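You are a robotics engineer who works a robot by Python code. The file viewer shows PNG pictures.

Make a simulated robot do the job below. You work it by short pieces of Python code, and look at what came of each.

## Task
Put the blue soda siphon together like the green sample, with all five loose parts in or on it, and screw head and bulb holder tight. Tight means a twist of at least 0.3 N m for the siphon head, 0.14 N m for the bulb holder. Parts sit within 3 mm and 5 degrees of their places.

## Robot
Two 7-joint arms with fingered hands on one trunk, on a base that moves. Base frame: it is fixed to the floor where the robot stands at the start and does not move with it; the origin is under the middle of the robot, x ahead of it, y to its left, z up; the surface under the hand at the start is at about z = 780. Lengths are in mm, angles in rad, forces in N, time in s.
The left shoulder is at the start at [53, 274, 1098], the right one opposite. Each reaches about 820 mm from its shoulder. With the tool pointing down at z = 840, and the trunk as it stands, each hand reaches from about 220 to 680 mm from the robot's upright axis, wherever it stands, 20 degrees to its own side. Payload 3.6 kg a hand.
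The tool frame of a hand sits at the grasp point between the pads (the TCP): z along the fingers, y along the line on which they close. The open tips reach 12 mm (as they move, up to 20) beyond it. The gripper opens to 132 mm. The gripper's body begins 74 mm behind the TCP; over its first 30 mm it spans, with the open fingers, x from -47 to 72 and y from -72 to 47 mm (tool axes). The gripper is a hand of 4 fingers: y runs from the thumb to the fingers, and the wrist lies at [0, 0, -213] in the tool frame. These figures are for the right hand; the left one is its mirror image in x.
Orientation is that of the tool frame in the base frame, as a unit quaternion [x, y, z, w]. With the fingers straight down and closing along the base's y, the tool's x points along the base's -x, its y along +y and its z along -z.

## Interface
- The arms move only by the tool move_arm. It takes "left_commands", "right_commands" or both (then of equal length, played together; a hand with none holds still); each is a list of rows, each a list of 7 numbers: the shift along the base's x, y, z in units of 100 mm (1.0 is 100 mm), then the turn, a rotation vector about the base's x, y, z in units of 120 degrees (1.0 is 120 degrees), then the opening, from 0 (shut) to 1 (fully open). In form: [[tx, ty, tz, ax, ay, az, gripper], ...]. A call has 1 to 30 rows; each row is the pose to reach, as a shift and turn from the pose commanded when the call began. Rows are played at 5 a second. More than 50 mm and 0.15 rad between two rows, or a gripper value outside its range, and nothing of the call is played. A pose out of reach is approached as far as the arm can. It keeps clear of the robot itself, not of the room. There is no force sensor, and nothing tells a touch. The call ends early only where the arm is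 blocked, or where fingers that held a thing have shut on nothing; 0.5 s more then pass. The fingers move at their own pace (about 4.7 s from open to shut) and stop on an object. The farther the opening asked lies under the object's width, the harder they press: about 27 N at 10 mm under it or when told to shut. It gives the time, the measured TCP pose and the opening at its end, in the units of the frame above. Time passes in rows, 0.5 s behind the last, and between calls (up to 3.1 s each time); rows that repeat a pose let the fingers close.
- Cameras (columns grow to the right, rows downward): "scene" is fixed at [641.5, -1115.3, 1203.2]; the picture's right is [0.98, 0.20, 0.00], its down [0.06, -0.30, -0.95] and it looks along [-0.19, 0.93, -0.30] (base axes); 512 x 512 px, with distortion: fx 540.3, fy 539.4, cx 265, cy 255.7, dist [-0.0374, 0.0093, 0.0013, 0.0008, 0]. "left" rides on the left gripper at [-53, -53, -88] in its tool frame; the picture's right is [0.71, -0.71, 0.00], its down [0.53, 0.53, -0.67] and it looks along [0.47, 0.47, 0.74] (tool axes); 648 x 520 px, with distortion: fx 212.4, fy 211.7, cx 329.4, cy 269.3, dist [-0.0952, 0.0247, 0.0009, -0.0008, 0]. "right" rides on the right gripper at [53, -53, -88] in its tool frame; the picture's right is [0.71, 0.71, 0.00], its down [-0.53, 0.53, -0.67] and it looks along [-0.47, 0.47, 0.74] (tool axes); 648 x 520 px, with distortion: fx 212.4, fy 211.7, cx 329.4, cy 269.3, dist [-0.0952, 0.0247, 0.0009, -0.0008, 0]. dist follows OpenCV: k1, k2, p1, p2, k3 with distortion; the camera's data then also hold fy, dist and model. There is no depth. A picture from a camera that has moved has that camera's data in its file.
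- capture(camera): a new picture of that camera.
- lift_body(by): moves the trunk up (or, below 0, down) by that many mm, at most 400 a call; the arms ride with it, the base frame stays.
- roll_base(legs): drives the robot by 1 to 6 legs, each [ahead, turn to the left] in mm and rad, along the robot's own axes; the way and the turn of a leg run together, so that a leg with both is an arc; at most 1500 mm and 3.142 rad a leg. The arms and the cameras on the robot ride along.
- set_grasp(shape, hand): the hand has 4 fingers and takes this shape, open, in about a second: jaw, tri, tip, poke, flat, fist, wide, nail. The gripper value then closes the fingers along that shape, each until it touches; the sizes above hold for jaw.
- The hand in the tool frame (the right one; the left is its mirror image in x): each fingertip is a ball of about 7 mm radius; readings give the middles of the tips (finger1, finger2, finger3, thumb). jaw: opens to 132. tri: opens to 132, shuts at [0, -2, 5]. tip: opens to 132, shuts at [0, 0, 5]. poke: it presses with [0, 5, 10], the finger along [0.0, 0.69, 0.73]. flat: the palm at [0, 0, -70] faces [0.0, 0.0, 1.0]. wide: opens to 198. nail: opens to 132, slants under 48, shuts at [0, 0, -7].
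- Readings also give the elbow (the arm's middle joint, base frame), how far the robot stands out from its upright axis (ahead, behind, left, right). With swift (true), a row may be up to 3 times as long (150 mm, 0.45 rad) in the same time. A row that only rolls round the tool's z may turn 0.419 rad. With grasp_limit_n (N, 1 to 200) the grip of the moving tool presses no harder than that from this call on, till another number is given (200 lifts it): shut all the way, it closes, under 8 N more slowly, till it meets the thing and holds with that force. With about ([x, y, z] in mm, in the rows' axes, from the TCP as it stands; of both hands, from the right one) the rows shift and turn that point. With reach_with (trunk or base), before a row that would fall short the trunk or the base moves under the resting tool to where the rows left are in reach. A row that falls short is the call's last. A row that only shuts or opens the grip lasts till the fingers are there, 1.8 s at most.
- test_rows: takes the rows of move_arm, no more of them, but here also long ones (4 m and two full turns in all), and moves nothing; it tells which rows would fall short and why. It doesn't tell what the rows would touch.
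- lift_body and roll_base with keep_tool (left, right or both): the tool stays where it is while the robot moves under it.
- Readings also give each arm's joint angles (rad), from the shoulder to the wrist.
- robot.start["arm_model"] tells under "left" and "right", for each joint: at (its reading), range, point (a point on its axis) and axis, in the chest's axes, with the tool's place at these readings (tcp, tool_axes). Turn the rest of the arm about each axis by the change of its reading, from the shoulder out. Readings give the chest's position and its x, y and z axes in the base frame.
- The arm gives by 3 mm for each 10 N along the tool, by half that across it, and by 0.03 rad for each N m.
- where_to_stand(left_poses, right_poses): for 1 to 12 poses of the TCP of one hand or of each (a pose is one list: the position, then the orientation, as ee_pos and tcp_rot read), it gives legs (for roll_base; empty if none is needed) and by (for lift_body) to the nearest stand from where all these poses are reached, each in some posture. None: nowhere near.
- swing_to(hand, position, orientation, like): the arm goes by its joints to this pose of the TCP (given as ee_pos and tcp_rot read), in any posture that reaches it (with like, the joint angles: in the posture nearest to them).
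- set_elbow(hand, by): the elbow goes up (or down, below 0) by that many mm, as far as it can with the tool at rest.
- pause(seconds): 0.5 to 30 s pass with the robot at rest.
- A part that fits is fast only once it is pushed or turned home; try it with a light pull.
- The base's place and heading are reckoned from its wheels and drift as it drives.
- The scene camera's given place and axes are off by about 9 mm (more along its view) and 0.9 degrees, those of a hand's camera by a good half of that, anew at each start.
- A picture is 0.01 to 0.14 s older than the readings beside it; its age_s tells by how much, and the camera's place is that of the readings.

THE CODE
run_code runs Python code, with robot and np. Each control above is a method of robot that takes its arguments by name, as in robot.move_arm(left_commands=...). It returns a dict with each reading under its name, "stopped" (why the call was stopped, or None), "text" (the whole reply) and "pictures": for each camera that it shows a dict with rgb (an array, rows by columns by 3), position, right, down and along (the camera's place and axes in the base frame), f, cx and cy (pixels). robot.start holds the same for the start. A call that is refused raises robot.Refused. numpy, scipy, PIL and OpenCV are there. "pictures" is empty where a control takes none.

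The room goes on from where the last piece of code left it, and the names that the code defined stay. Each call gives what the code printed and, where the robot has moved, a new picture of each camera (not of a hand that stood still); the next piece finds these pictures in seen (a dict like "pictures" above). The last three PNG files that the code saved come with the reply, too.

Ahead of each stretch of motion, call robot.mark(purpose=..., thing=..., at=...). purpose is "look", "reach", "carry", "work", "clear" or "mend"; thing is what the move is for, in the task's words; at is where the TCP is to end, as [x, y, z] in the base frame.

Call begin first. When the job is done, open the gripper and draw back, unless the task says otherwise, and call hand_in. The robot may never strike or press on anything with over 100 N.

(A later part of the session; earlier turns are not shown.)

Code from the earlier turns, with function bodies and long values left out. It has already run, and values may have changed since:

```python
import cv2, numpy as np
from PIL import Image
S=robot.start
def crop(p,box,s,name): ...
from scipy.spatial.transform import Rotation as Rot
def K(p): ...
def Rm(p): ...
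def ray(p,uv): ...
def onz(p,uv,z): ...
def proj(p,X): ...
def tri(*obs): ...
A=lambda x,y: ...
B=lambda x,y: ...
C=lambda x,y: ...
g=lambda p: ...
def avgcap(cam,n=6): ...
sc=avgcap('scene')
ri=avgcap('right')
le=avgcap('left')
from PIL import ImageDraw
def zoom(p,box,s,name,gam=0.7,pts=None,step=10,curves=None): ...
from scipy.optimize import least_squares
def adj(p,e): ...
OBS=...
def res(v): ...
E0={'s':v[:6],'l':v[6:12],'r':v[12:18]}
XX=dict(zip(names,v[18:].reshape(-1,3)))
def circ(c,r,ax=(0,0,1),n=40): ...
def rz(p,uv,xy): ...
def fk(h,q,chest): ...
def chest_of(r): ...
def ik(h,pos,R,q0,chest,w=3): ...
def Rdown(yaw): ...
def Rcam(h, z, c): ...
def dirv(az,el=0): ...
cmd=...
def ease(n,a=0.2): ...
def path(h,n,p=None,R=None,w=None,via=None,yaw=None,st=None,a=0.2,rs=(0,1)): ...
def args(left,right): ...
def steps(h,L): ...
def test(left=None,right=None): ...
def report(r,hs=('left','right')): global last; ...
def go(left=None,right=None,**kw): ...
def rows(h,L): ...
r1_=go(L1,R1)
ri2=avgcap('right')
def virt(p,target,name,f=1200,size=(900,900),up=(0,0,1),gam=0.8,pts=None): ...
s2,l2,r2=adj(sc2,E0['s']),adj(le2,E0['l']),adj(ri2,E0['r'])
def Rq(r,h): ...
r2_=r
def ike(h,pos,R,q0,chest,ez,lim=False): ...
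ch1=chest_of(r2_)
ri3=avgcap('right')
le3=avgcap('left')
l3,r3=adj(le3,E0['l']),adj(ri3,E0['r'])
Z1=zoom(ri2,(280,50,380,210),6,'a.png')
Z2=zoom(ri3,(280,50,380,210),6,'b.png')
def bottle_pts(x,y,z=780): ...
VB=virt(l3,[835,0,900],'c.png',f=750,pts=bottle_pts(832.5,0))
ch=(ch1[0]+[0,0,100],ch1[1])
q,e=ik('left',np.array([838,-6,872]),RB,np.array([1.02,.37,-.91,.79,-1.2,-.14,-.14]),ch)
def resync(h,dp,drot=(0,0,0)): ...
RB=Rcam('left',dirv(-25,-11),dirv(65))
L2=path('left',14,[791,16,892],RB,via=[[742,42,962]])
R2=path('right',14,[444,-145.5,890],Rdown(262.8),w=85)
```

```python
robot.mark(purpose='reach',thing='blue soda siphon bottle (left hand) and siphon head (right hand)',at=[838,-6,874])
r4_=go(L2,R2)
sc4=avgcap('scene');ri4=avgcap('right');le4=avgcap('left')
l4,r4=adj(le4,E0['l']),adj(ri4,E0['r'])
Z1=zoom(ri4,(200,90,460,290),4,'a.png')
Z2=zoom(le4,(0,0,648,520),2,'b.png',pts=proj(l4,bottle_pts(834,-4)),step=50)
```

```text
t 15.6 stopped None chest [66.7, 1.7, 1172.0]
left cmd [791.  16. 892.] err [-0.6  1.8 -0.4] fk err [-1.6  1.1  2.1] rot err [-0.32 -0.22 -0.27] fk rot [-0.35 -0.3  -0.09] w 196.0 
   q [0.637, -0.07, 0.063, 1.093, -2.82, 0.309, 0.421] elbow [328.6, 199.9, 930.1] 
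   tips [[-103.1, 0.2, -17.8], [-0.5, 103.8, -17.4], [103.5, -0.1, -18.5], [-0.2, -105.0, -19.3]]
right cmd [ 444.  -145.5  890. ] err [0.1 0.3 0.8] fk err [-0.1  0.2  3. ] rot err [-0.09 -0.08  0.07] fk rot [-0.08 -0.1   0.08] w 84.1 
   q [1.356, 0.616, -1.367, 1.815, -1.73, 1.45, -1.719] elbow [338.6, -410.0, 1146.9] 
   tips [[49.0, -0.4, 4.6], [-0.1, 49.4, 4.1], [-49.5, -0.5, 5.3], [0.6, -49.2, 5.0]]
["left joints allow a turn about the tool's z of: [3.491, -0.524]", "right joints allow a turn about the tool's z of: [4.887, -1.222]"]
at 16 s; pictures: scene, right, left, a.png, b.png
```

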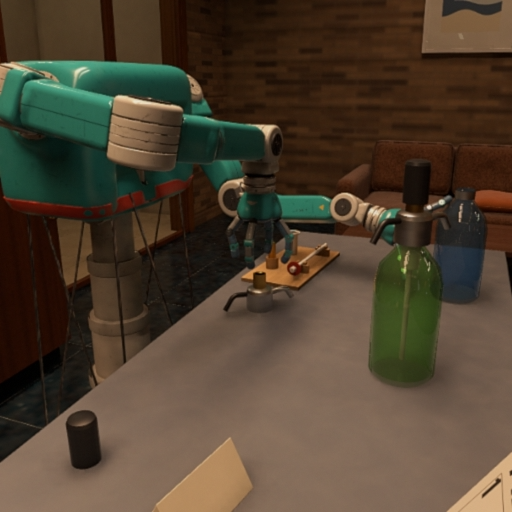

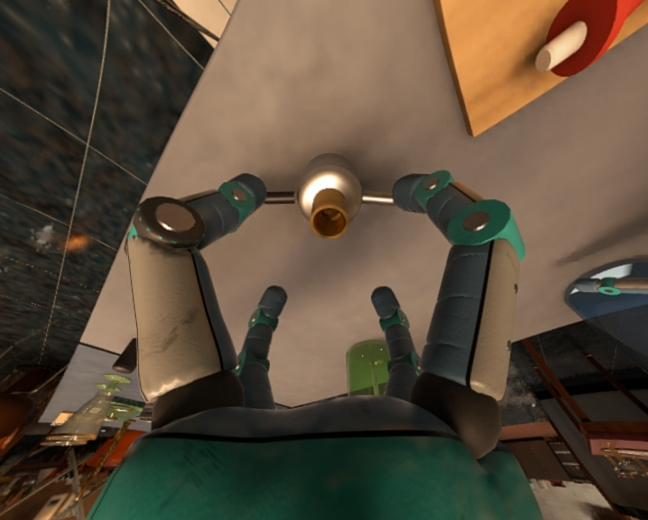

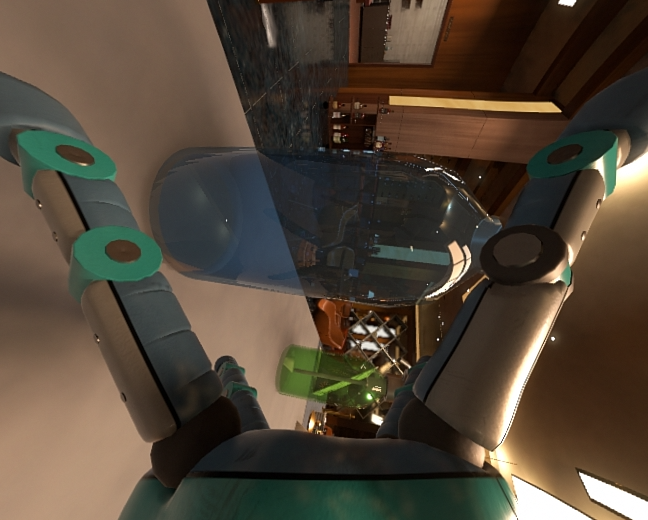

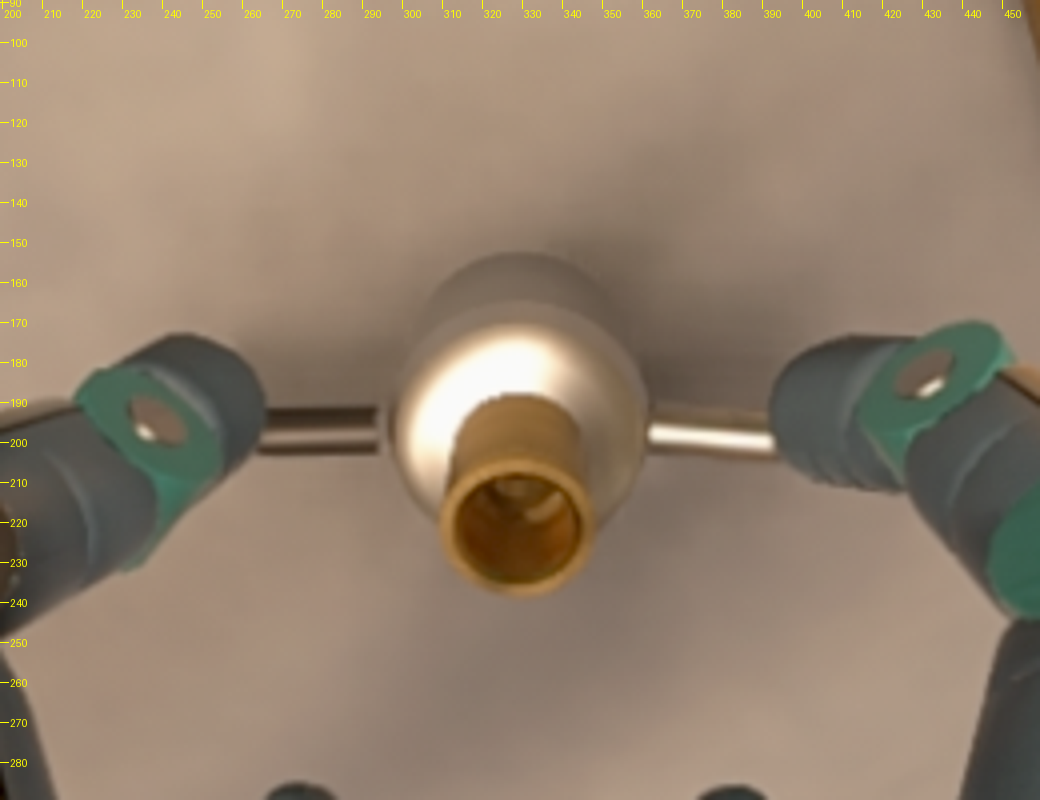

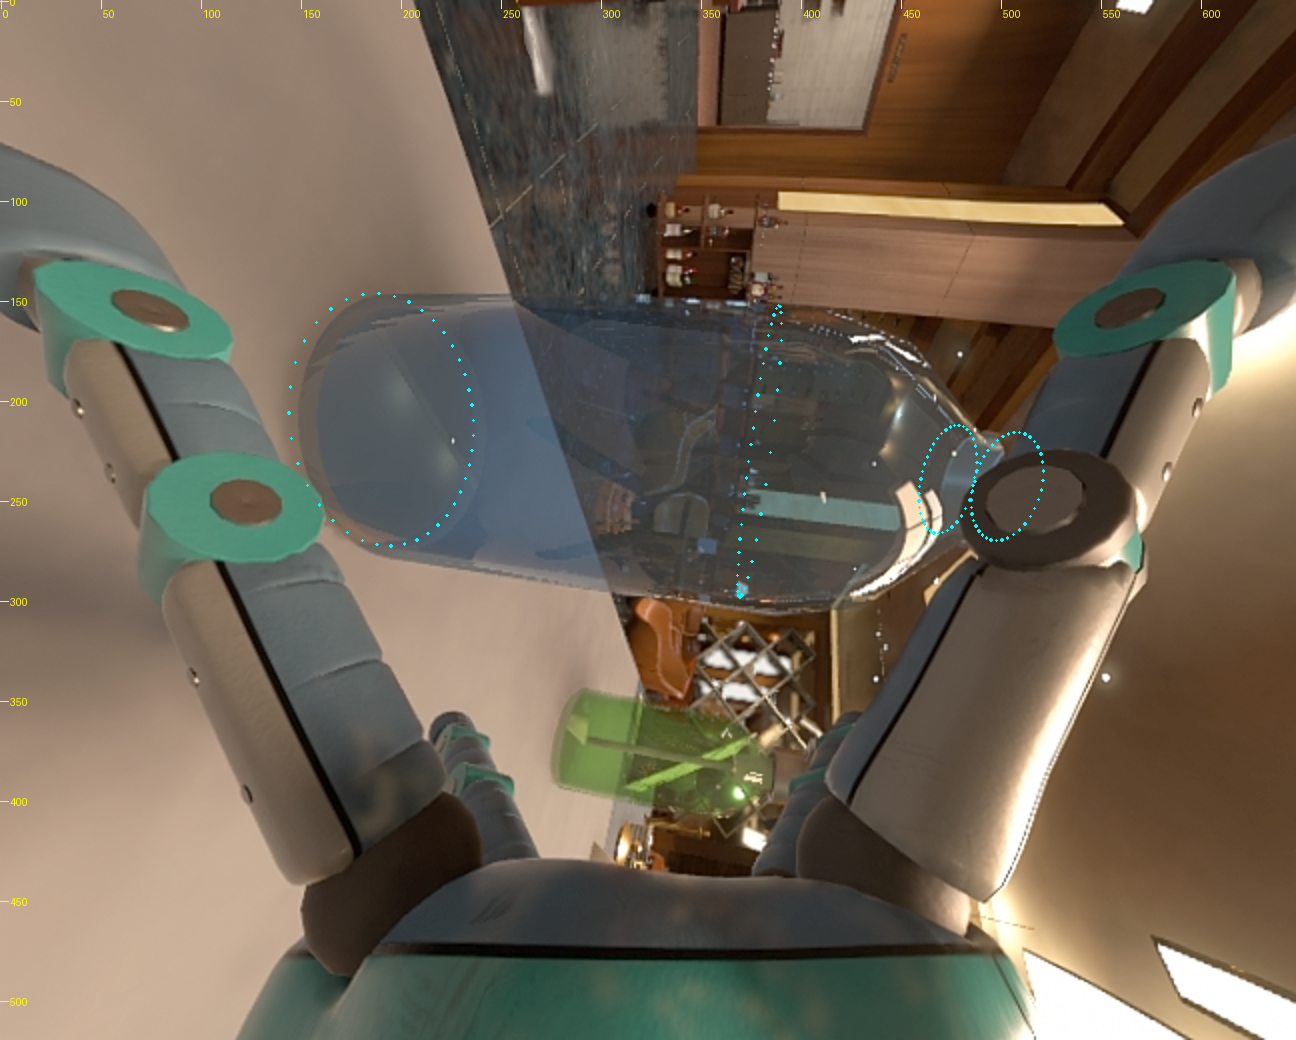

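```python
def mountR(h):
    a=np.array([-53 if h=='right' else 53,53,0.]);a/=np.linalg.norm(a); t=np.arctan2(.667,.745); z=np.array([0,0,1.])
    al=a*np.sin(t)+z*np.cos(t); dn=a*np.cos(t)-z*np.sin(t); return np.array([np.cross(dn,al),dn,al]).T
MP={'right':np.array([53.3,-53.3,-87.7]),'left':np.array([-53.3,-53.3,-87.7])}
EM={'right':np.zeros(6),'left':np.zeros(6)}
def hcam(h,pic,pose,e=None):
    p,R=pose; q=dict(pic); q['position']=p+R@MP[h]; q['right'],q['down'],q['along']=(R@mountR(h)).T
    return adj(q,EM[h] if e is None else e)
def rpose(r,h,pic=None):
    pf,Rf,_=fk(h,np.array(r[h+'_joint angles']),chest_of(r)); R=Rot.from_matrix([Rf,Rq(r,h)]).mean().as_matrix()
    ps=[np.array(r[h+'_ee_pos']),pf+[1.0,0,-1.4]]
    if pic is not None: ps.append(pic['position']-R@MP[h])
    return np.mean(ps,0),R
I0=(np.zeros(3),np.eye(3))
for r,p in((S,ri),(r1_,ri2),(r2_,ri3),(r4_,ri4)): print(rpose(r,'right')[0],p['position']-rpose(r,'right')[1]@MP['right'])
c=hcam('right',ri4,I0)
def ball(c,X,r,n=24): return circ(X,r,np.array(X)-c['position'],n)
pts=np.vstack([ball(c,t,7) for t in r4_['right_fingertips']])
Z3=zoom(ri4,(215,160,445,330),5,'a.png',pts=proj(c,pts))
Z4=zoom(ri4,(430,0,648,150),5,'b.png')
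Z5=zoom(ri2,(140,0,290,100),5,'c.png')
```

```text
[ 431.55 -216.99 1098.58] [ 431.79 -219.05 1097.5 ]
[ 438.09 -166.68  986.19] [ 439.22 -168.84  985.34]
[ 440.84 -167.38  986.09] [ 441.26 -168.85  985.16]
[ 444.48 -145.26  891.21] [ 445.41 -146.73  889.66]
at 16 s; pictures: a.png, b.png, c.png
```

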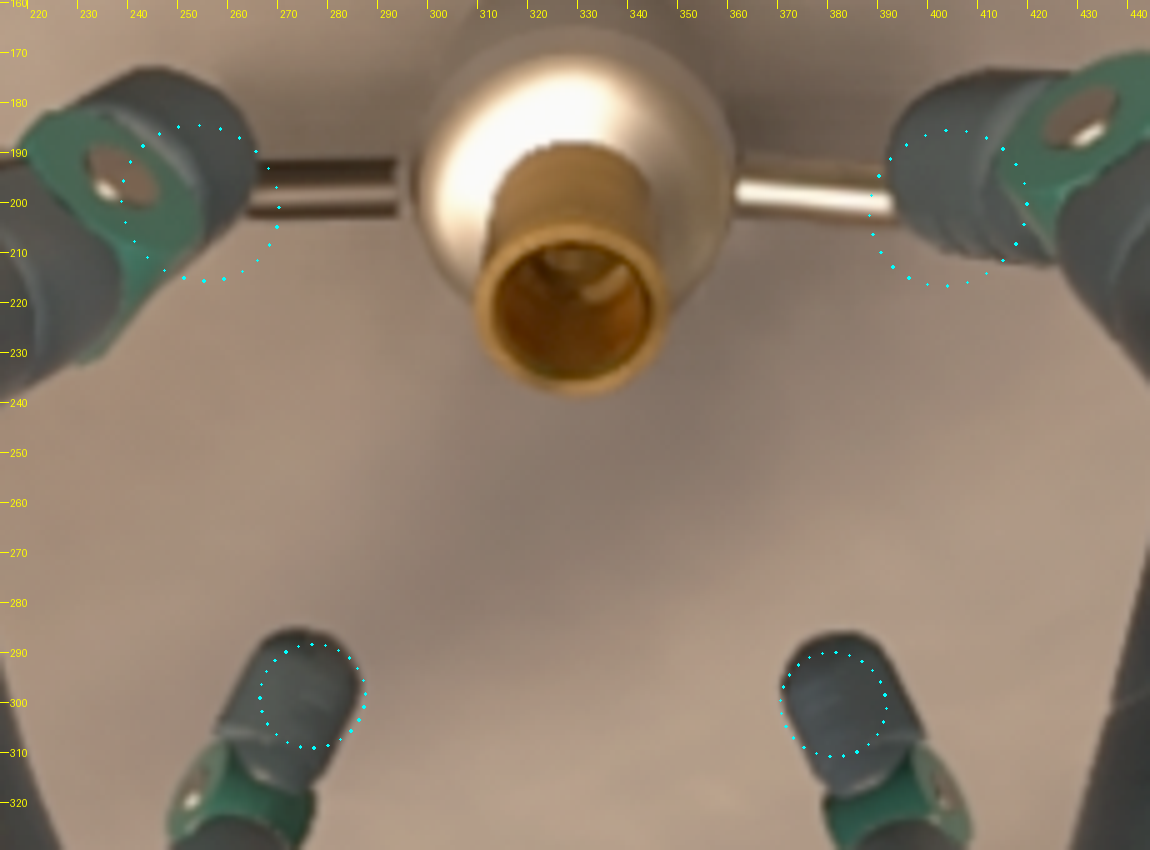

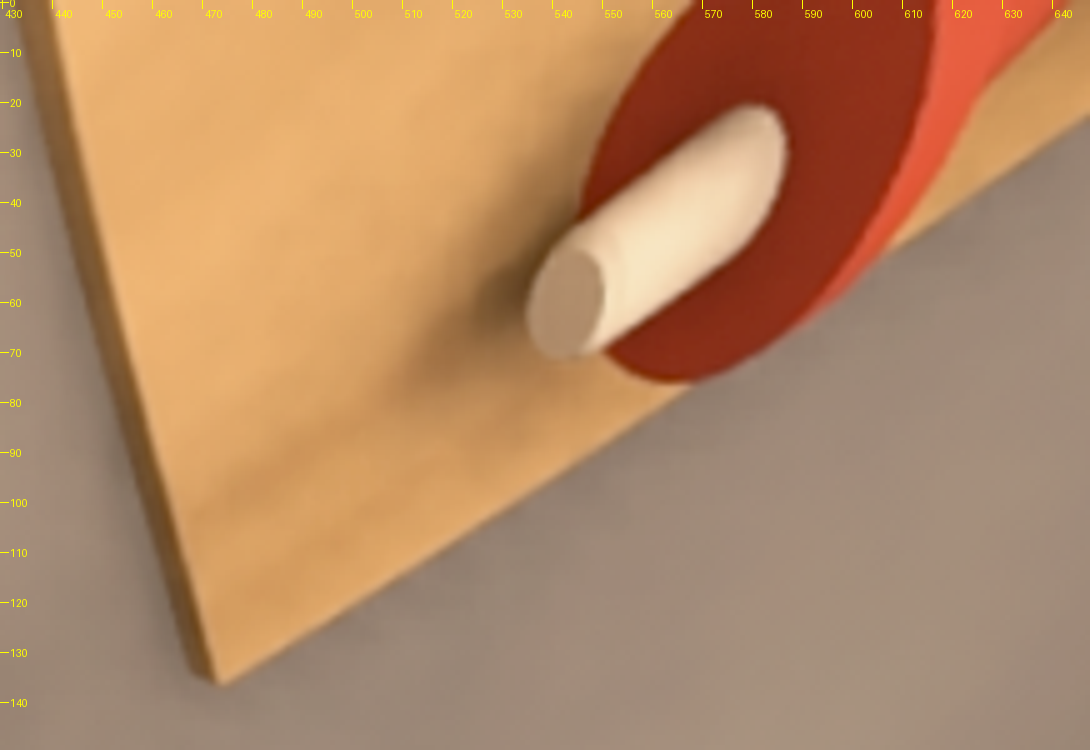

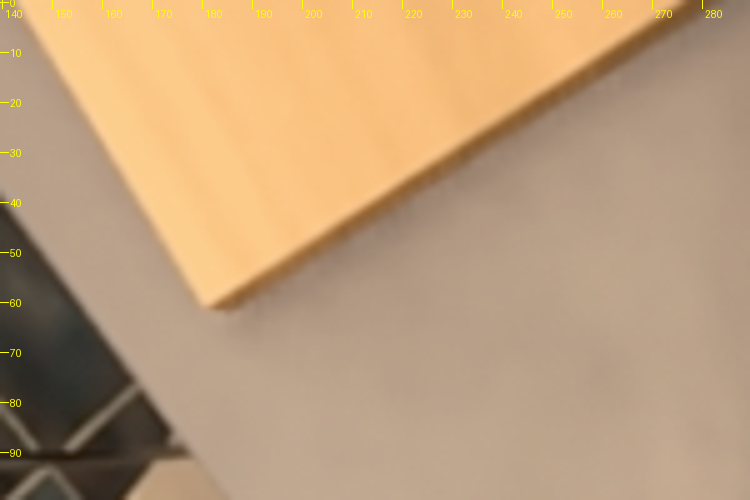

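```python
VW={'r0':('right',ri,rpose(S,'right'),1),'l0':('left',le,rpose(S,'left'),1),'r2':('right',ri2,rpose(r1_,'right'),1),'r3':('right',ri3,rpose(r2_,'right'),0),'l3':('left',le3,rpose(r2_,'left'),0),'r4':('right',ri4,rpose(r4_,'right'),0),'l4':('left',le4,rpose(r4_,'left'),0)}
OB={n:[({'s':'s','l':'l0','r':'r0'}[c],uv) for c,uv in o] for n,o in OBS.items() if n not in('bot','lever')}
zz=lambda box,s:(lambda x,y:(box[0]+x/s-.5,box[1]+y/s-.5))
OB['head']+=[('r2',zz((280,50),6)(241,618)),('r3',zz((280,50),6)(233,615)),('r4',Z3(572,311))]
OB['c1']+=[('r4',Z4(219,687)),('l3',(110,414))]; OB['top']+=[('r4',Z4(566,304))]; OB['c2']+=[('r2',Z5(206,308))]
OB['bot2']=[('s',(465,189.5)),('l3',VB(463,162))]
TIPS=[('right',ri4,t,uv,s) for t,uv,s in zip(r4_['right_fingertips'],[(408,191),(382,297),(275,296),(249.5,189.5)],[2.5,1.2,1.2,2.5])]
SIG={'spout':1.2,'tc2':1.,'bot2':1.,'bulb':.8}
def bundle(show=True):
    global XX,ES,VP
    names=list(OB); vs=list(VW)
    def build(v):
        es,em,od=v[:6],{'left':v[6:12],'right':v[12:18]},v[18:21]; dv=v[22:22+6*len(vs)].reshape(-1,6); cc={'s':adj(sc,es)}; PP={}
        for k,d in zip(vs,dv):
            h,pic,(p,R),pre=VW[k]; p=p+d[:3]; R=Rot.from_rotvec(d[3:]).as_matrix()@R
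            if pre: Q=Rot.from_euler('z',od[2]).as_matrix(); p=Q@p+[od[0],od[1],0]; R=Q@R
            cc[k]=hcam(h,pic,(p,R),em[h]); PP[k]=(p,R)
        return es,em,od,v[21],dv,cc,dict(zip(names,v[22+6*len(vs):].reshape(-1,3))),PP
    def res(v):
        es,em,od,tz,dv,cc,X,_=build(v); r=[]
        for k in cc:
            o=[(n,uv) for n in names for c,uv in OB[n] if c==k]
            if o: r+=list(((proj(cc[k],[X[n] for n,_ in o])-[uv for _,uv in o])/np.array([[SIG.get(n,.45)] for n,_ in o])).ravel())
        for h,pic,t,uv,s in TIPS: r+=list((proj(hcam(h,pic,I0,em[h]),t)[0]-uv)/s)
        for n in['c1','c2','c3','c4']: r.append((X[n][2]-786-tz)/.5)
        for n in['tc1','tc2']: r.append((X[n][2]-780-tz)/.5)
        r+=list((X['c1']-X['c2']-X['c3']+X['c4'])[:2]/.3); r.append((X['c1']-X['c2'])@(X['c3']-X['c1'])/280/.3)
        r+=list(es/[6,6,9,.01,.01,.01])+list(em['left']/[3,3,4,.006,.006,.006])+list(em['right']/[3,3,4,.006,.006,.006])+list(od/[3,3,.005])+[tz/2]
        r+=list((dv/[.8,.8,.8,.002,.002,.002]).ravel())
        return np.array(r)
    v0=np.zeros(22+6*len(vs)+3*len(names)); cc=build(v0)[5]
    v0[22+6*len(vs):]=np.ravel([XX[n] if n in XX else tri(*[(cc[c],uv) for c,uv in OB[n]])[0] for n in names])
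    so=least_squares(res,v0,x_scale='jac',loss='soft_l1',f_scale=2); es,em,od,tz,dv,cc,X,VP=build(so.x)
    EM.update(em); ES=es; XX=X
    print('cost',round(so.cost,1),'n',len(so.fun)-len(v0),'od',od[:2],np.degrees(od[2]).round(2),'tz',round(tz,2))
    for k,e in(('s',es),('l',em['left']),('r',em['right'])): print(k,e[:3],np.degrees(e[3:]))
    if show:
        for n in names: print(n,X[n],[(c,(proj(cc[c],X[n])[0]-uv).round(1).tolist()) for c,uv in OB[n] if np.abs(proj(cc[c],X[n])[0]-uv).max()>.8])
        print({k:d[:3].round(1).tolist() for k,d in zip(vs,dv)})
    return cc
CC=bundle()
print('head in tool',(XX['head']-VP['r4'][0]))
def cyl_fit(obs,x0):
    def f(v):
        r=[]
        for c,uv in obs:
            o,d=ray(c,uv); n=np.array([d[1],-d[0]])/np.hypot(*d[:2]); r.append(abs((v[:2]-o[:2])@n)-v[2])
        return r
    s=least_squares(f,x0); return s.x,s.fun
print(cyl_fit([(CC['l4'],Z2(*q)) for q in[(450,293),(510,298),(450,566),(590,586)]]+[(CC['l3'],VB(*q)) for q in[(349,620),(580,560),(575,650)]]+[(CC['s'],(482.3,275))],[834,-4,50]))
```

```text
cost 12.3 n 52 od [ 1.33 -0.53] 0.0 tz 1.24
s [-1.64  0.15 -2.43] [-0.1   0.63  0.  ]
l [-0.15 -2.4   3.26] [0.06 0.17 0.05]
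r [0.48 1.57 5.09] [-0.56 -0.06 -0.19]
c1 [508.51 -40.   787.38] []
c2 [373.5   -4.04 787.21] []
c3 [580.79 231.29 787.28] []
c4 [445.8  267.23 787.21] []
ins [461.72 190.72 846.91] []
bulb [429.89  74.39 845.72] []
tip [545.87 211.94 813.34] []
top [488.24  -2.92 813.54] []
head [ 444.46 -144.55  852.17] []
tc1 [424.33 449.3  781.24] []
tc2 [1012.23  348.78  781.2 ] []
spout [ 384.73 -189.58  787.52] []
bot2 [ 833.61   -3.93 1006.54] []
{'r0': [0.2, -0.2, 0.3], 'l0': [-0.1, -0.1, -0.1], 'r2': [-0.0, 0.2, -0.1], 'r3': [-0.2, -0.4, 0.1], 'l3': [0.1, -0.0, -0.1], 'r4': [0.0, 0.5, -0.2], 'l4': [0.0, -0.0, 0.0]}
head in tool [ -0.07   0.18 -38.84]
(array([834.46,  -6.69,  50.31]), array([-0.01, -1.39,  1.02,  0.6 ,  0.75, -1.36, -0.32,  0.71]))
at 16 s; pictures: none, as the robot has not moved
```

```python
cl=hcam('left',le4,I0)
def onpl(c,uv,ax,val):
    o,d=ray(c,uv); return o+d*(val-o[ax])/d[ax]
for n,uv in[('knee wide',(122.5,251)),('dist wide',(74.5,155)),('base wide',(163,432)),('knee jaw',(178,251)),('dist jaw',(190,187))]:
    print(n,onpl(cl,uv,1,-8))
print('thumb',onpl(cl,(517,248),0,-8),onpl(cl,(565,153),0,-8))
cr=hcam('right',ri4,I0); print('jaw85',onpl(cr,(475,221),1,-8),onpl(cr,(431,183),1,-8))
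def clear(P,R,B,chain):
    out=[]
    for a in(0,90,180,270):
        e=dirv(a); pts=np.array([e*r+[0,0,z] for r,z in chain]); Q=np.vstack([np.linspace(pts[i],pts[i+1],10) for i in range(len(pts)-1)]); W=P+Q@R.T
        d=np.linalg.norm(W[:,:2]-B,axis=1)-50-8; out.append((round(W[-1,2]),round(d.min(),1),int(d.argmin())))
    return out
k1=onpl(cl,(122.5,251),1,-8);k2=onpl(cl,(74.5,155),1,-8)
for dep in(-15,-10,-5,0,5,8): print(dep,clear(np.array([834.2,-5.5,874])+dep*dirv(-25),RB,[834.2,-5.5],[(36,-74),(-k1[0],k1[2]),(-k2[0],k2[2]),(104,-18)]))
```

```text
knee wide [-65.44  -8.   -52.33]
dist wide [-84.97  -8.   -36.31]
base wide [-43.89  -8.   -78.01]
knee jaw [-57.93  -8.   -45.4 ]
dist jaw [-67.11  -8.   -21.83]
thumb [ -8.   -63.73 -49.77] [ -8.   -84.86 -32.85]
jaw85 [ 58.09  -8.   -41.09] [ 56.99  -8.   -14.16]
-15 [(950, np.float64(13.6), 17), (805, np.float64(28.1), 23), (805, np.float64(28.1), 23), (950, np.float64(13.6), 17)]
-10 [(950, np.float64(10.6), 16), (805, np.float64(24.8), 17), (805, np.float64(24.8), 17), (950, np.float64(10.6), 16)]
-5 [(950, np.float64(7.6), 14), (805, np.float64(21.2), 15), (805, np.float64(21.2), 15), (950, np.float64(7.6), 14)]
0 [(950, np.float64(4.6), 12), (805, np.float64(17.5), 14), (805, np.float64(17.5), 14), (950, np.float64(4.6), 12)]
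5 [(950, np.float64(1.5), 11), (805, np.float64(13.9), 12), (805, np.float64(13.9), 12), (950, np.float64(1.5), 11)]
8 [(950, np.float64(-0.3), 8), (805, np.float64(11.7), 11), (805, np.float64(11.7), 11), (950, np.float64(-0.3), 8)]
at 16 s; pictures: none, as the robot has not moved
```

```python
RB=Rcam('left',dirv(-25,-3),dirv(65))
PB=np.array([834.2,-5.5,869])-13*dirv(-25)+[0.5,-1.2,0]
L3=path('left',7,PB,RB); R3=path('right',7,[443.9,-145.3,804])
L3+= [dict(L3[-1])]+[dict(L3[-1],w=0)]*2; R3+=[dict(R3[-1])]+[dict(R3[-1],w=0)]*2
t=robot.test_rows(**args(L3,R3))['text']; print(t)
if t.startswith('every'):
    robot.mark(purpose='reach',thing='blue soda siphon bottle (left hand) and siphon head (right hand)',at=list(PB))
    r5_=go(L3,R3)
```

```text
every row is in reach
left fingertips at the last pose, as now bent (base frame): [[834.0, 75.0, 796.0], [772.0, -58.0, 797.0], [779.0, -61.0, 944.0], [840.0, 73.0, 944.0]]
right fingertips at the last pose, as now bent (base frame): [[451.0, -96.0, 800.0], [493.0, -150.0, 800.0], [439.0, -193.0, 800.0], [396.0, -138.0, 800.0]]
t 20.9 stopped None chest [66.2, 1.7, 1172.5]
left cmd [822.9  -1.2 869. ] err [-2.2  0.3  1. ] fk err [-2.5  0.6  3.5] rot err [-0.34 -0.03  0.19] fk rot [-0.28 -0.05  0.25] w 130.4 
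   q [0.876, 0.089, -0.421, 0.541, -2.325, -0.241, 0.459] elbow [381.8, 209.9, 988.7] 
   tips [[-76.4, -0.5, 2.8], [-0.1, 65.6, 5.3], [67.6, -0.1, 5.2], [0.4, -77.7, 2.0]]
right cmd [ 443.9 -145.3  804. ] err [ 1.  -0.3 -0.6] fk err [ 0.6 -0.2  1.5] rot err [-0.09 -0.08  0.07] fk rot [-0.07 -0.17  0.1 ] w 46.1 
   q [1.23, 0.538, -1.471, 1.689, -1.878, 1.325, -1.759] elbow [336.9, -398.0, 1097.7] 
   tips [[28.6, -0.7, 4.9], [0.2, 27.9, 4.0], [-27.4, 0.4, 4.5], [-0.6, -28.0, 4.9]]
["left joints allow a turn about the tool's z of: [3.665, -2.618]", "right joints allow a turn about the tool's z of: [5.236, -1.222]"]
at 21 s; pictures: scene, right, left
```

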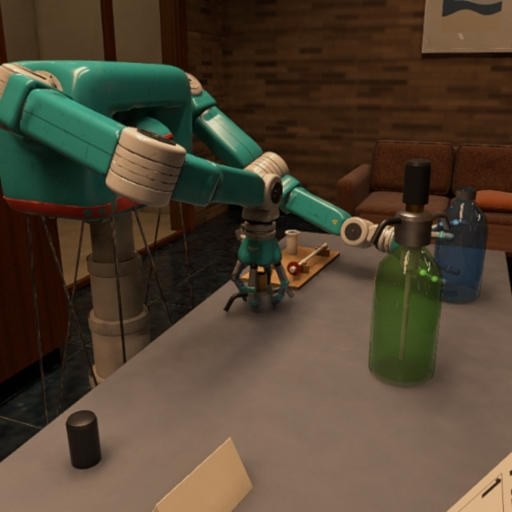

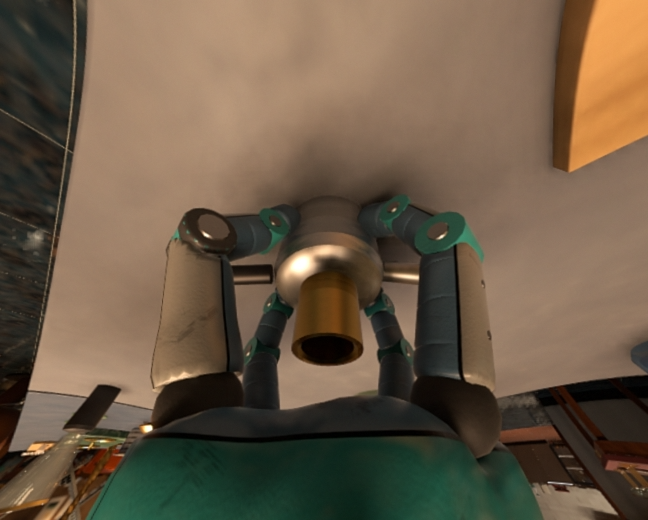

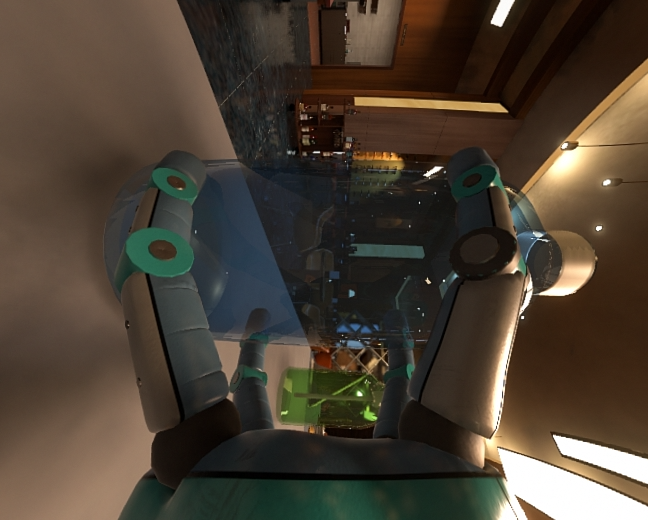

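```python
sc5=avgcap('scene');ri5=avgcap('right');le5=avgcap('left')
PW=np.array([340,-275,1075.]); RW=Rdown(283)
print(proj(hcam('right',ri5,(PW,RW)),[[515,-125,z] for z in(781,950,1006,1040,1070)]))
L4=path('left',10,cmd['left']['p']+[0,0,28]); R4=path('right',14,PW,RW,via=[[443,-146,850],[400,-200,990]],rs=(.15,1))
robot.mark(purpose='carry',thing='blue soda siphon bottle (left hand) and siphon head (right hand)',at=list(L4[-1]['p']))
r6_=go(L4,R4)
```

```text
[[449.   187.34]
 [505.1  239.46]
 [536.5  269.64]
 [562.08 293.96]
 [592.5  321.46]]
t 24.9 stopped None chest [67.3, 3.3, 1173.1]
left cmd [822.9  -1.2 897. ] err [0.1 0.8 0.3] fk err [-1.   2.5  2.8] rot err [ 0.02 -0.11  0.18] fk rot [-0.02  0.    0.19] w 129.4 
   q [0.81, 0.052, -0.199, 0.731, -2.328, -0.073, 0.232] elbow [372.7, 208.9, 972.5] 
   tips [[-76.4, -0.5, 2.8], [-0.1, 65.6, 5.3], [67.6, -0.1, 5.2], [0.4, -77.7, 2.0]]
right cmd [ 340. -275. 1075.] err [ 0.9  1.  -1.2] fk err [0.3 1.6 1.3] rot err [ 0.09 -0.07 -0.09] fk rot [ 0.06  0.01 -0.11] w 46.5 
   q [1.491, 1.248, -1.028, 2.307, -1.243, 1.651, -2.121] elbow [221.3, -534.5, 1255.3] 
   tips [[28.6, -0.7, 4.9], [0.2, 27.9, 4.0], [-27.4, 0.4, 4.5], [0.2, -27.6, 3.1]]
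["left joints allow a turn about the tool's z of: [3.665, -3.142]", "right joints allow a turn about the tool's z of: [5.236, -0.873]"]
at 25 s; pictures: scene, right, left
```

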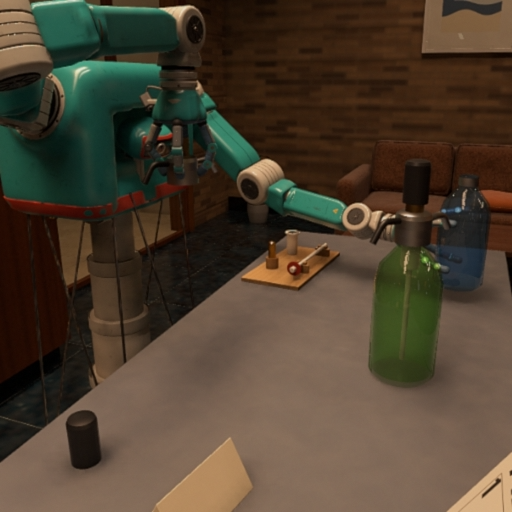

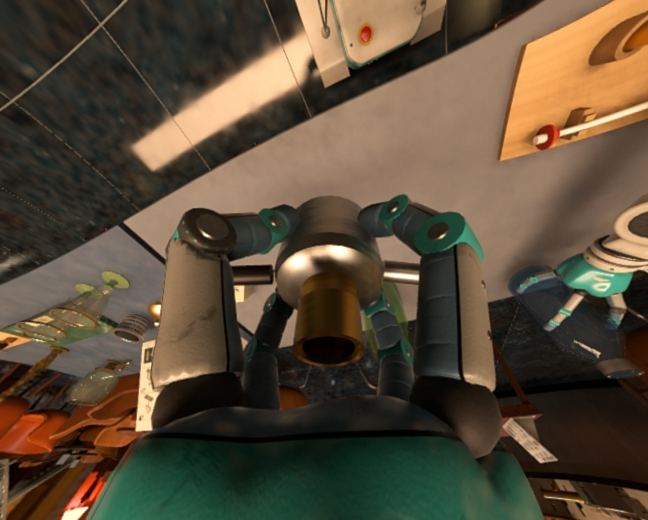

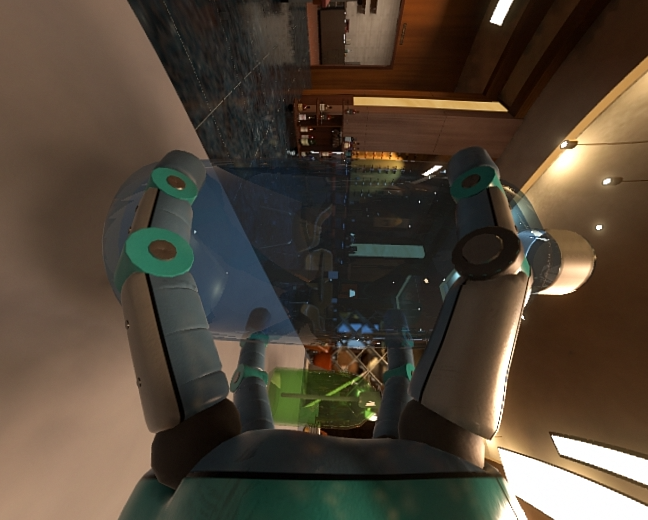

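```python
RB2=Rcam('left',dirv(-35,-3),dirv(55))
L5=path('left',24,[502.2,-120.6,869],RB2,via=[[720,-70,915],[580,-116,915],[508,-120.6,895]],a=.3)
t=robot.test_rows(**args(L5,None))['text']; print(t,steps('left',L5))
if t.startswith('every'):
    robot.mark(purpose='carry',thing='blue soda siphon bottle',at=[502.2,-120.6,869])
    r7_=go(L5)
```

```text
every row is in reach
left fingertips at the last pose, as now bent (base frame): [[533.0, -76.0, 815.0], [478.0, -160.0, 822.0], [482.0, -164.0, 917.0], [538.0, -77.0, 924.0]] (np.float64(22.7), 0.01)
t 31.8 stopped None chest [67.1, 2.5, 1172.3]
left cmd [ 502.2 -120.6  869. ] err [1.4 0.3 2. ] fk err [-0.3 -0.4  4. ] rot err [0.07 0.1  0.17] fk rot [-0.07  0.1   0.04] w 129.9 
   q [0.262, 0.122, -0.974, 1.688, -1.038, -0.656, -1.079] elbow [229.3, 271.1, 872.3] 
   tips [[-76.4, -0.5, 2.8], [0.2, 65.8, 7.3], [67.6, -0.1, 5.2], [0.4, -77.7, 2.0]]
["left joints allow a turn about the tool's z of: [3.142, -1.396]"]
at 32 s; pictures: scene, left
```

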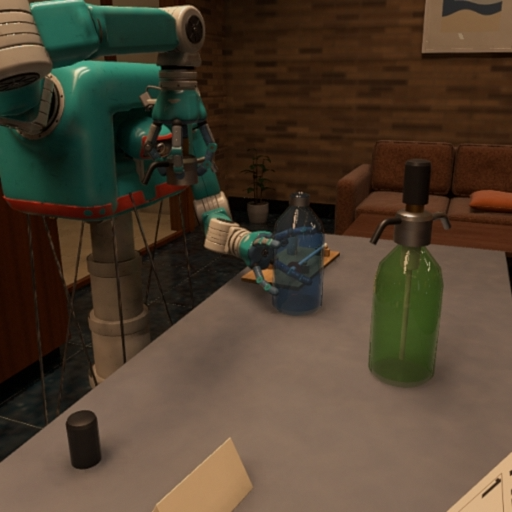

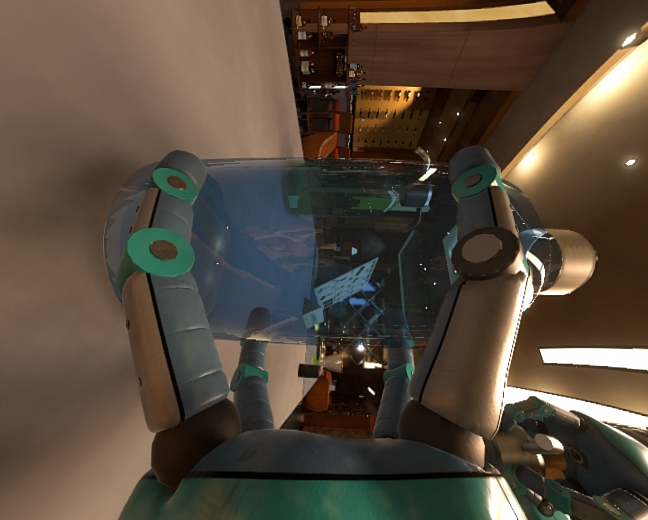

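```python
HOLD=dict(cmd['left'])
RI=Rcam('left',[0,0,-1],dirv(-15))
o=[dict(cmd['left'],w=168)]
L6=path('left',24,[461.7,190.7,905],RI,w=168,via=[[480,-100,925],[455,-20,1010],[458,140,985]],st=o[-1],rs=(.15,.95))
for k in L6[7:]: k['w']=62
L6=o+L6
t=robot.test_rows(**args(L6,None))['text']; print(t,steps('left',L6))
if t.startswith('every'):
    robot.mark(purpose='reach',thing='neck insert (white sleeve)',at=[461.7,190.7,905])
    r8_=go(L6)
    sc8=avgcap('scene');ri8=avgcap('right');le8=avgcap('left')
    Z1=zoom(le8,(260,130,400,270),7,'a.png'); Z2=zoom(ri8,(480,190,620,330),7,'b.png'); Z3=zoom(sc8,(250,170,350,320),7,'c.png')
```

```text
every row is in reach
left fingertips at the last pose, as now bent (base frame): [[528.0, 229.0, 902.0], [429.0, 248.0, 898.0], [403.0, 157.0, 899.0], [501.0, 124.0, 903.0]] (np.float64(25.6), 0.117)
t 38.1 stopped None chest [66.7, 2.6, 1172.6]
left cmd [461.7 190.7 905. ] err [-1.3 -0.1  0.9] fk err [-2.6  0.8  2.2] rot err [ 0.03 -0.11 -0.09] fk rot [0.03 0.02 0.02] w 61.5 
   q [0.873, 1.061, -0.901, 2.189, 1.326, -1.667, -2.801] elbow [379.2, 469.0, 1097.3] 
   tips [[-37.9, -0.4, 5.4], [0.1, 36.7, 5.1], [37.4, 0.0, 5.0], [0.3, -37.5, 5.1]]
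["left joints allow a turn about the tool's z of: [0.175, -5.934]"]
at 38 s; pictures: scene, left, a.png, b.png, c.png
```

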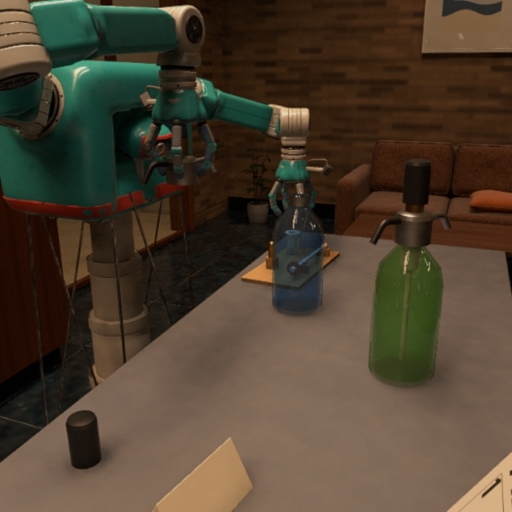

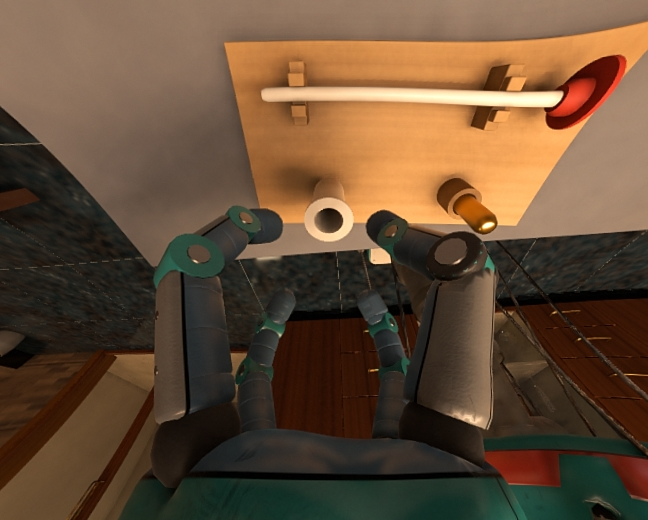

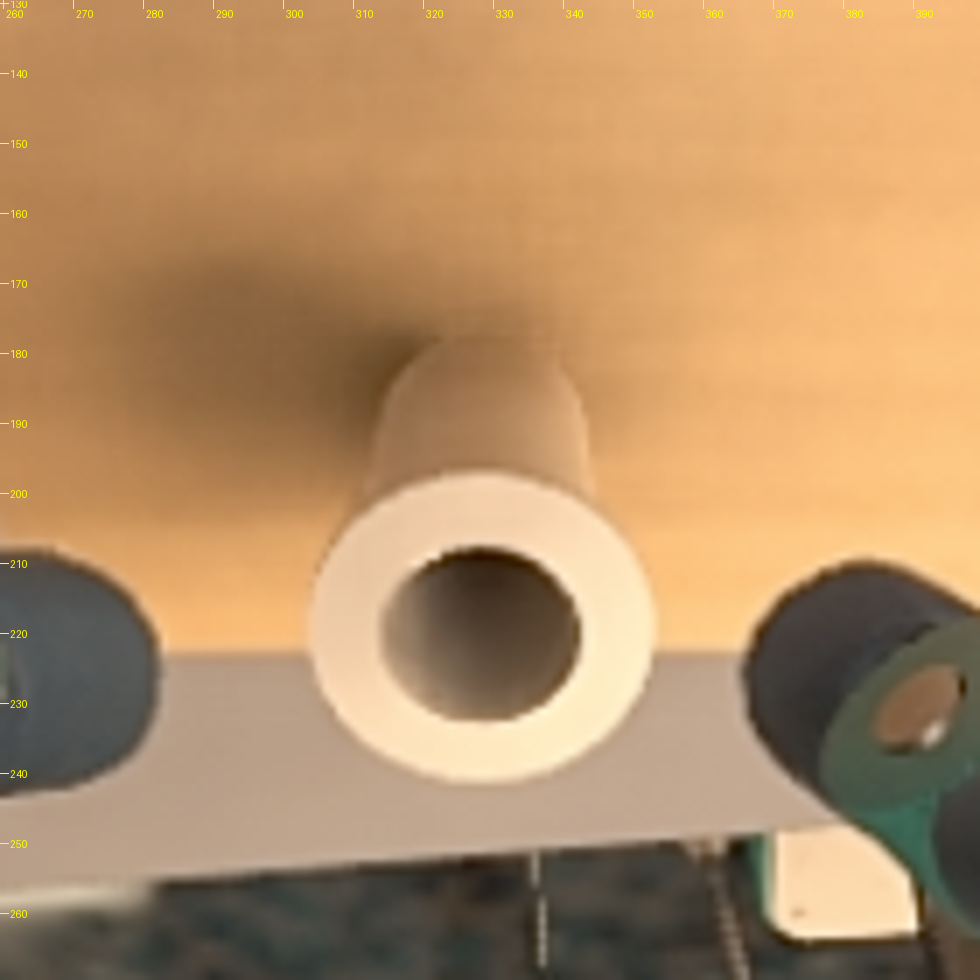

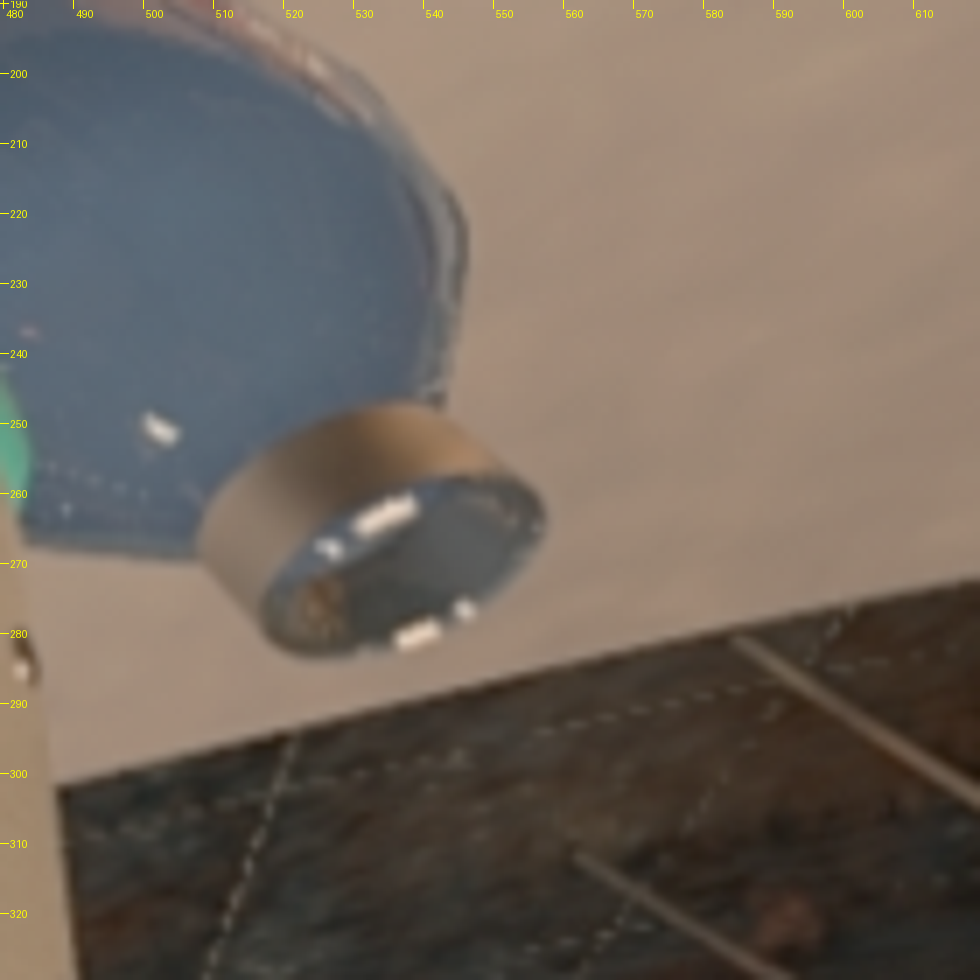

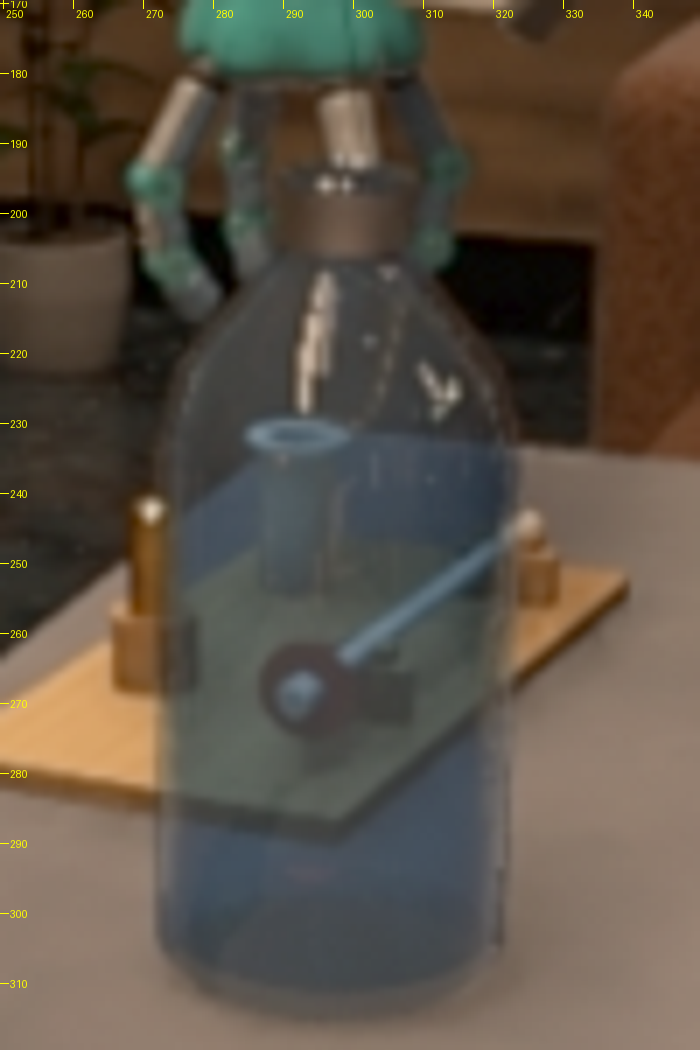

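```python
def mosaic(items,name,r=14,s=9,gam=.8,cols=4):
    n=len(items); W=(2*r+1)*s; im=Image.new('RGB',(W*cols,W*((n+cols-1)//cols))); d=ImageDraw.Draw(im)
    for i,(p,uv,lab) in enumerate(items):
        u,v=int(round(uv[0])),int(round(uv[1])); t=Image.fromarray((255*(p['rgb']/255.)**gam).astype(np.uint8)).crop((u-r,v-r,u+r+1,v+r+1)).resize((W,W),Image.BICUBIC)
        ox,oy=(i%cols)*W,(i//cols)*W; im.paste(t,(ox,oy)); x,y=ox+(uv[0]-u+r+.5)*s,oy+(uv[1]-v+r+.5)*s
        d.line([x-5,y,x+5,y],fill='cyan');d.line([x,y-5,x,y+5],fill='cyan');d.text((ox+3,oy+3),lab+' %.1f %.1f'%tuple(uv),fill='cyan')
    im.save(name)
mosaic([(le8,(224.5,42.5),'c3'),(le8,(516,224.5),'c2'),(le8,(261,94.5),'tip'),(le8,(485,222),'bulb'),(ri8,(500,160),'c1'),(ri8,(526,44),'c2'),(ri8,(535,140.5),'top'),(le8,(284,300),'far1'),(le8,(371,301),'far2'),(le8,(264.5,225),'n1'),(le8,(383,226),'n2')],'a.png')
def ringfit(c,c0,r0,z,w=2.0,n=72,ch=None,arc=None):
    # snap a horizontal circle at height z to the strongest edges
    img=cv2.GaussianBlur(c['rgb'].astype('f'),(0,0),.6); v=np.array([c0[0],c0[1],r0],float)
    for it in range(3):
        th=np.linspace(0,2*np.pi,n,endpoint=False) if arc is None else np.radians(np.linspace(*arc,n)); ds=np.linspace(-w,w,41); P=[]
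        for t in th:
            e=np.array([np.cos(t),np.sin(t),0]); X=np.r_[v[:2],z]+np.outer(v[2]+ds,e); uv=proj(c,X).astype('f')
            g=cv2.remap(img,uv[None,:,0],uv[None,:,1],cv2.INTER_CUBIC)[0]; gr=np.linalg.norm(g[4:]-g[:-4],axis=1); k=gr.argmax()+2; P.append(X[k,:2])
        P=np.array(P); s=least_squares(lambda a:np.linalg.norm(P-a[:2],axis=1)-a[2],v,loss='cauchy',f_scale=.25); v=s.x
    return v,float(np.median(np.abs(s.fun)))
c8=hcam('left',le8,rpose(r8_,'left')); x=onz(c8,Z1(483,633),847)
for r0 in(19,11): v,e=ringfit(c8,x,r0,847); print(v,e,proj(c8,[v[0],v[1],847]))
```

```text
[457.14 192.4   18.47] 0.09835294294911279 [[328.3  220.81]]
[457.17 192.43  10.64] 0.113577834151938 [[328.25 220.79]]
at 38 s; pictures: a.png
```

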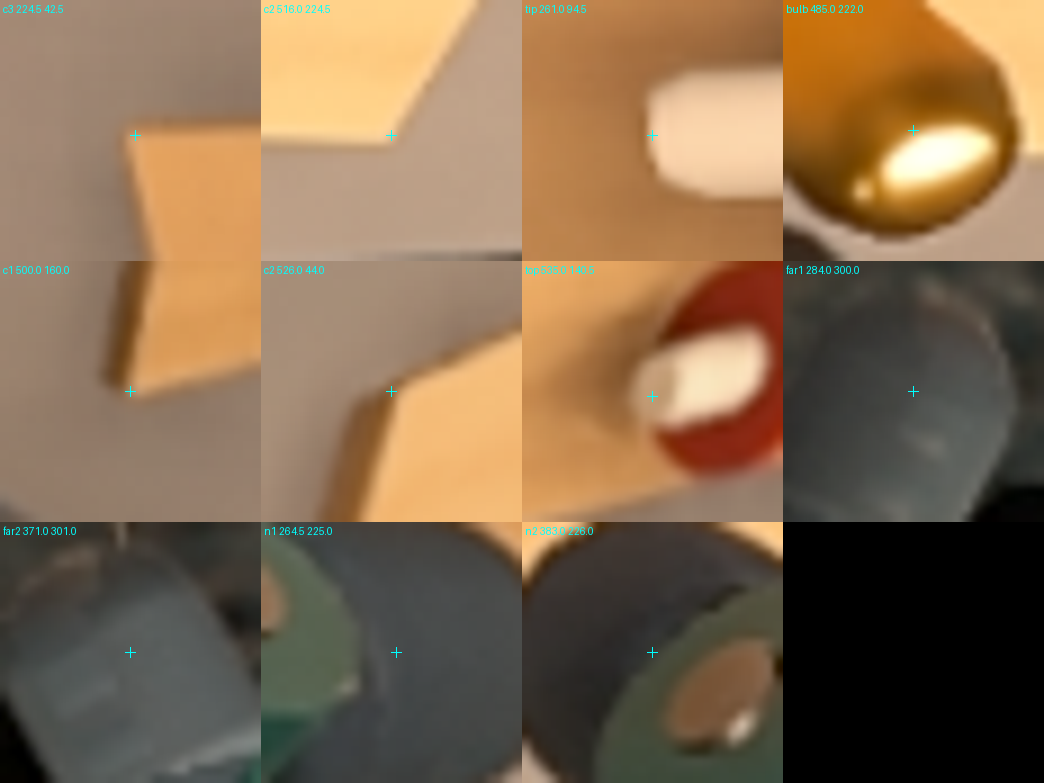

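```python
def avgpose(ps): return np.mean([p for p,_ in ps],0),Rot.from_matrix([R for _,R in ps]).mean().as_matrix()
VW['l8']=('left',le8,rpose(r8_,'left'),0); VW['r8']=('right',ri8,avgpose([rpose(r,'right') for r in(r7_,r8_)]),0)
OB['c3']+=[('l8',(223.6,41.8))]; OB['c2']+=[('l8',(516,225.7)),('r8',(526.9,43.7))]; OB['tip']+=[('l8',(261.5,94.5))]
OB['bulb']+=[('l8',(483,220.5))]; OB['c1']+=[('r8',(499.7,160.8))]; OB['top']+=[('r8',(535.2,139.9))]; OB['ins']+=[('l8',(328.28,220.8))]
tp=r8_['left_fingertips']
TIPS+=[('left',le8,t,uv,s) for t,uv,s in zip(tp,[(264.5,225),(284,300.5),(371,300.5),(383,226)],[2.5,1.2,1.2,2.5])]
OB['neck']=[('r8',Z2(403,567)),('s',Z3(343,180))]; SIG['neck']=.7
CC=bundle()
for h,pic,t,uv,s in TIPS: print(h,(proj(hcam(h,pic,I0),t)[0]-uv))
print('ins rel',XX['ins']-VP['l8'][0],VP['l8'][0])
for r0 in(19,11): print(ringfit(CC['l8'],XX['ins'],r0,XX['ins'][2]))
N=XX['neck']
virt(CC['r8'],N,'a.png',f=3000,size=(700,600),pts=np.vstack([circ(N,18.5),circ(N,15),circ(N-[0,0,19],18.5)]))
```

```text
cost 25.1 n 77 od [ 0.68 -0.86] 0.11 tz 1.65
s [ 0.23 -0.78 -4.57] [-0.12  0.53  0.01]
l [ 2.38 -5.51  3.69] [-0.01 -0.13 -0.09]
r [0.77 1.25 5.37] [-0.63 -0.17 -0.21]
c1 [508.44 -40.03 787.59] []
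c2 [373.35  -4.04 787.85] []
c3 [580.39 230.26 787.7 ] []
c4 [445.35 266.23 787.6 ] []
ins [461.29 189.41 848.06] []
bulb [430.51  73.75 845.15] []
tip [545.44 211.85 813.55] []
top [488.14  -3.16 813.53] []
head [ 444.36 -144.2   852.41] []
tc1 [424.06 448.21 781.65] []
tc2 [1012.05  349.03  781.61] []
spout [ 384.79 -189.37  787.71] []
bot2 [ 834.37   -2.53 1007.11] []
neck [ 516.45 -125.27 1005.78] []
{'r0': [0.1, -0.2, 0.2], 'l0': [-0.4, -0.1, 0.6], 'r2': [0.3, 0.2, -0.1], 'r3': [-0.2, -0.1, 0.1], 'l3': [-0.7, 0.2, -0.0], 'r4': [0.1, 0.7, -0.1], 'l4': [-0.0, 0.0, -0.0], 'l8': [0.6, -0.4, -0.5], 'r8': [0.2, -0.3, -0.4]}
right [-0.49  1.43]
right [0.42 0.53]
right [-0.47 -0.66]
right [0.15 1.48]
left [3.51 0.18]
left [ 0.99 -1.  ]
left [-3.01 -0.28]
left [-0.91  1.04]
ins rel [  0.48  -1.27 -57.27] [460.81 190.69 905.33]
(array([461.19, 189.42,  17.97]), 0.08257953271489882)
(array([461.23, 189.46,  10.37]), 0.1312273711474239)
at 38 s; pictures: a.png
```

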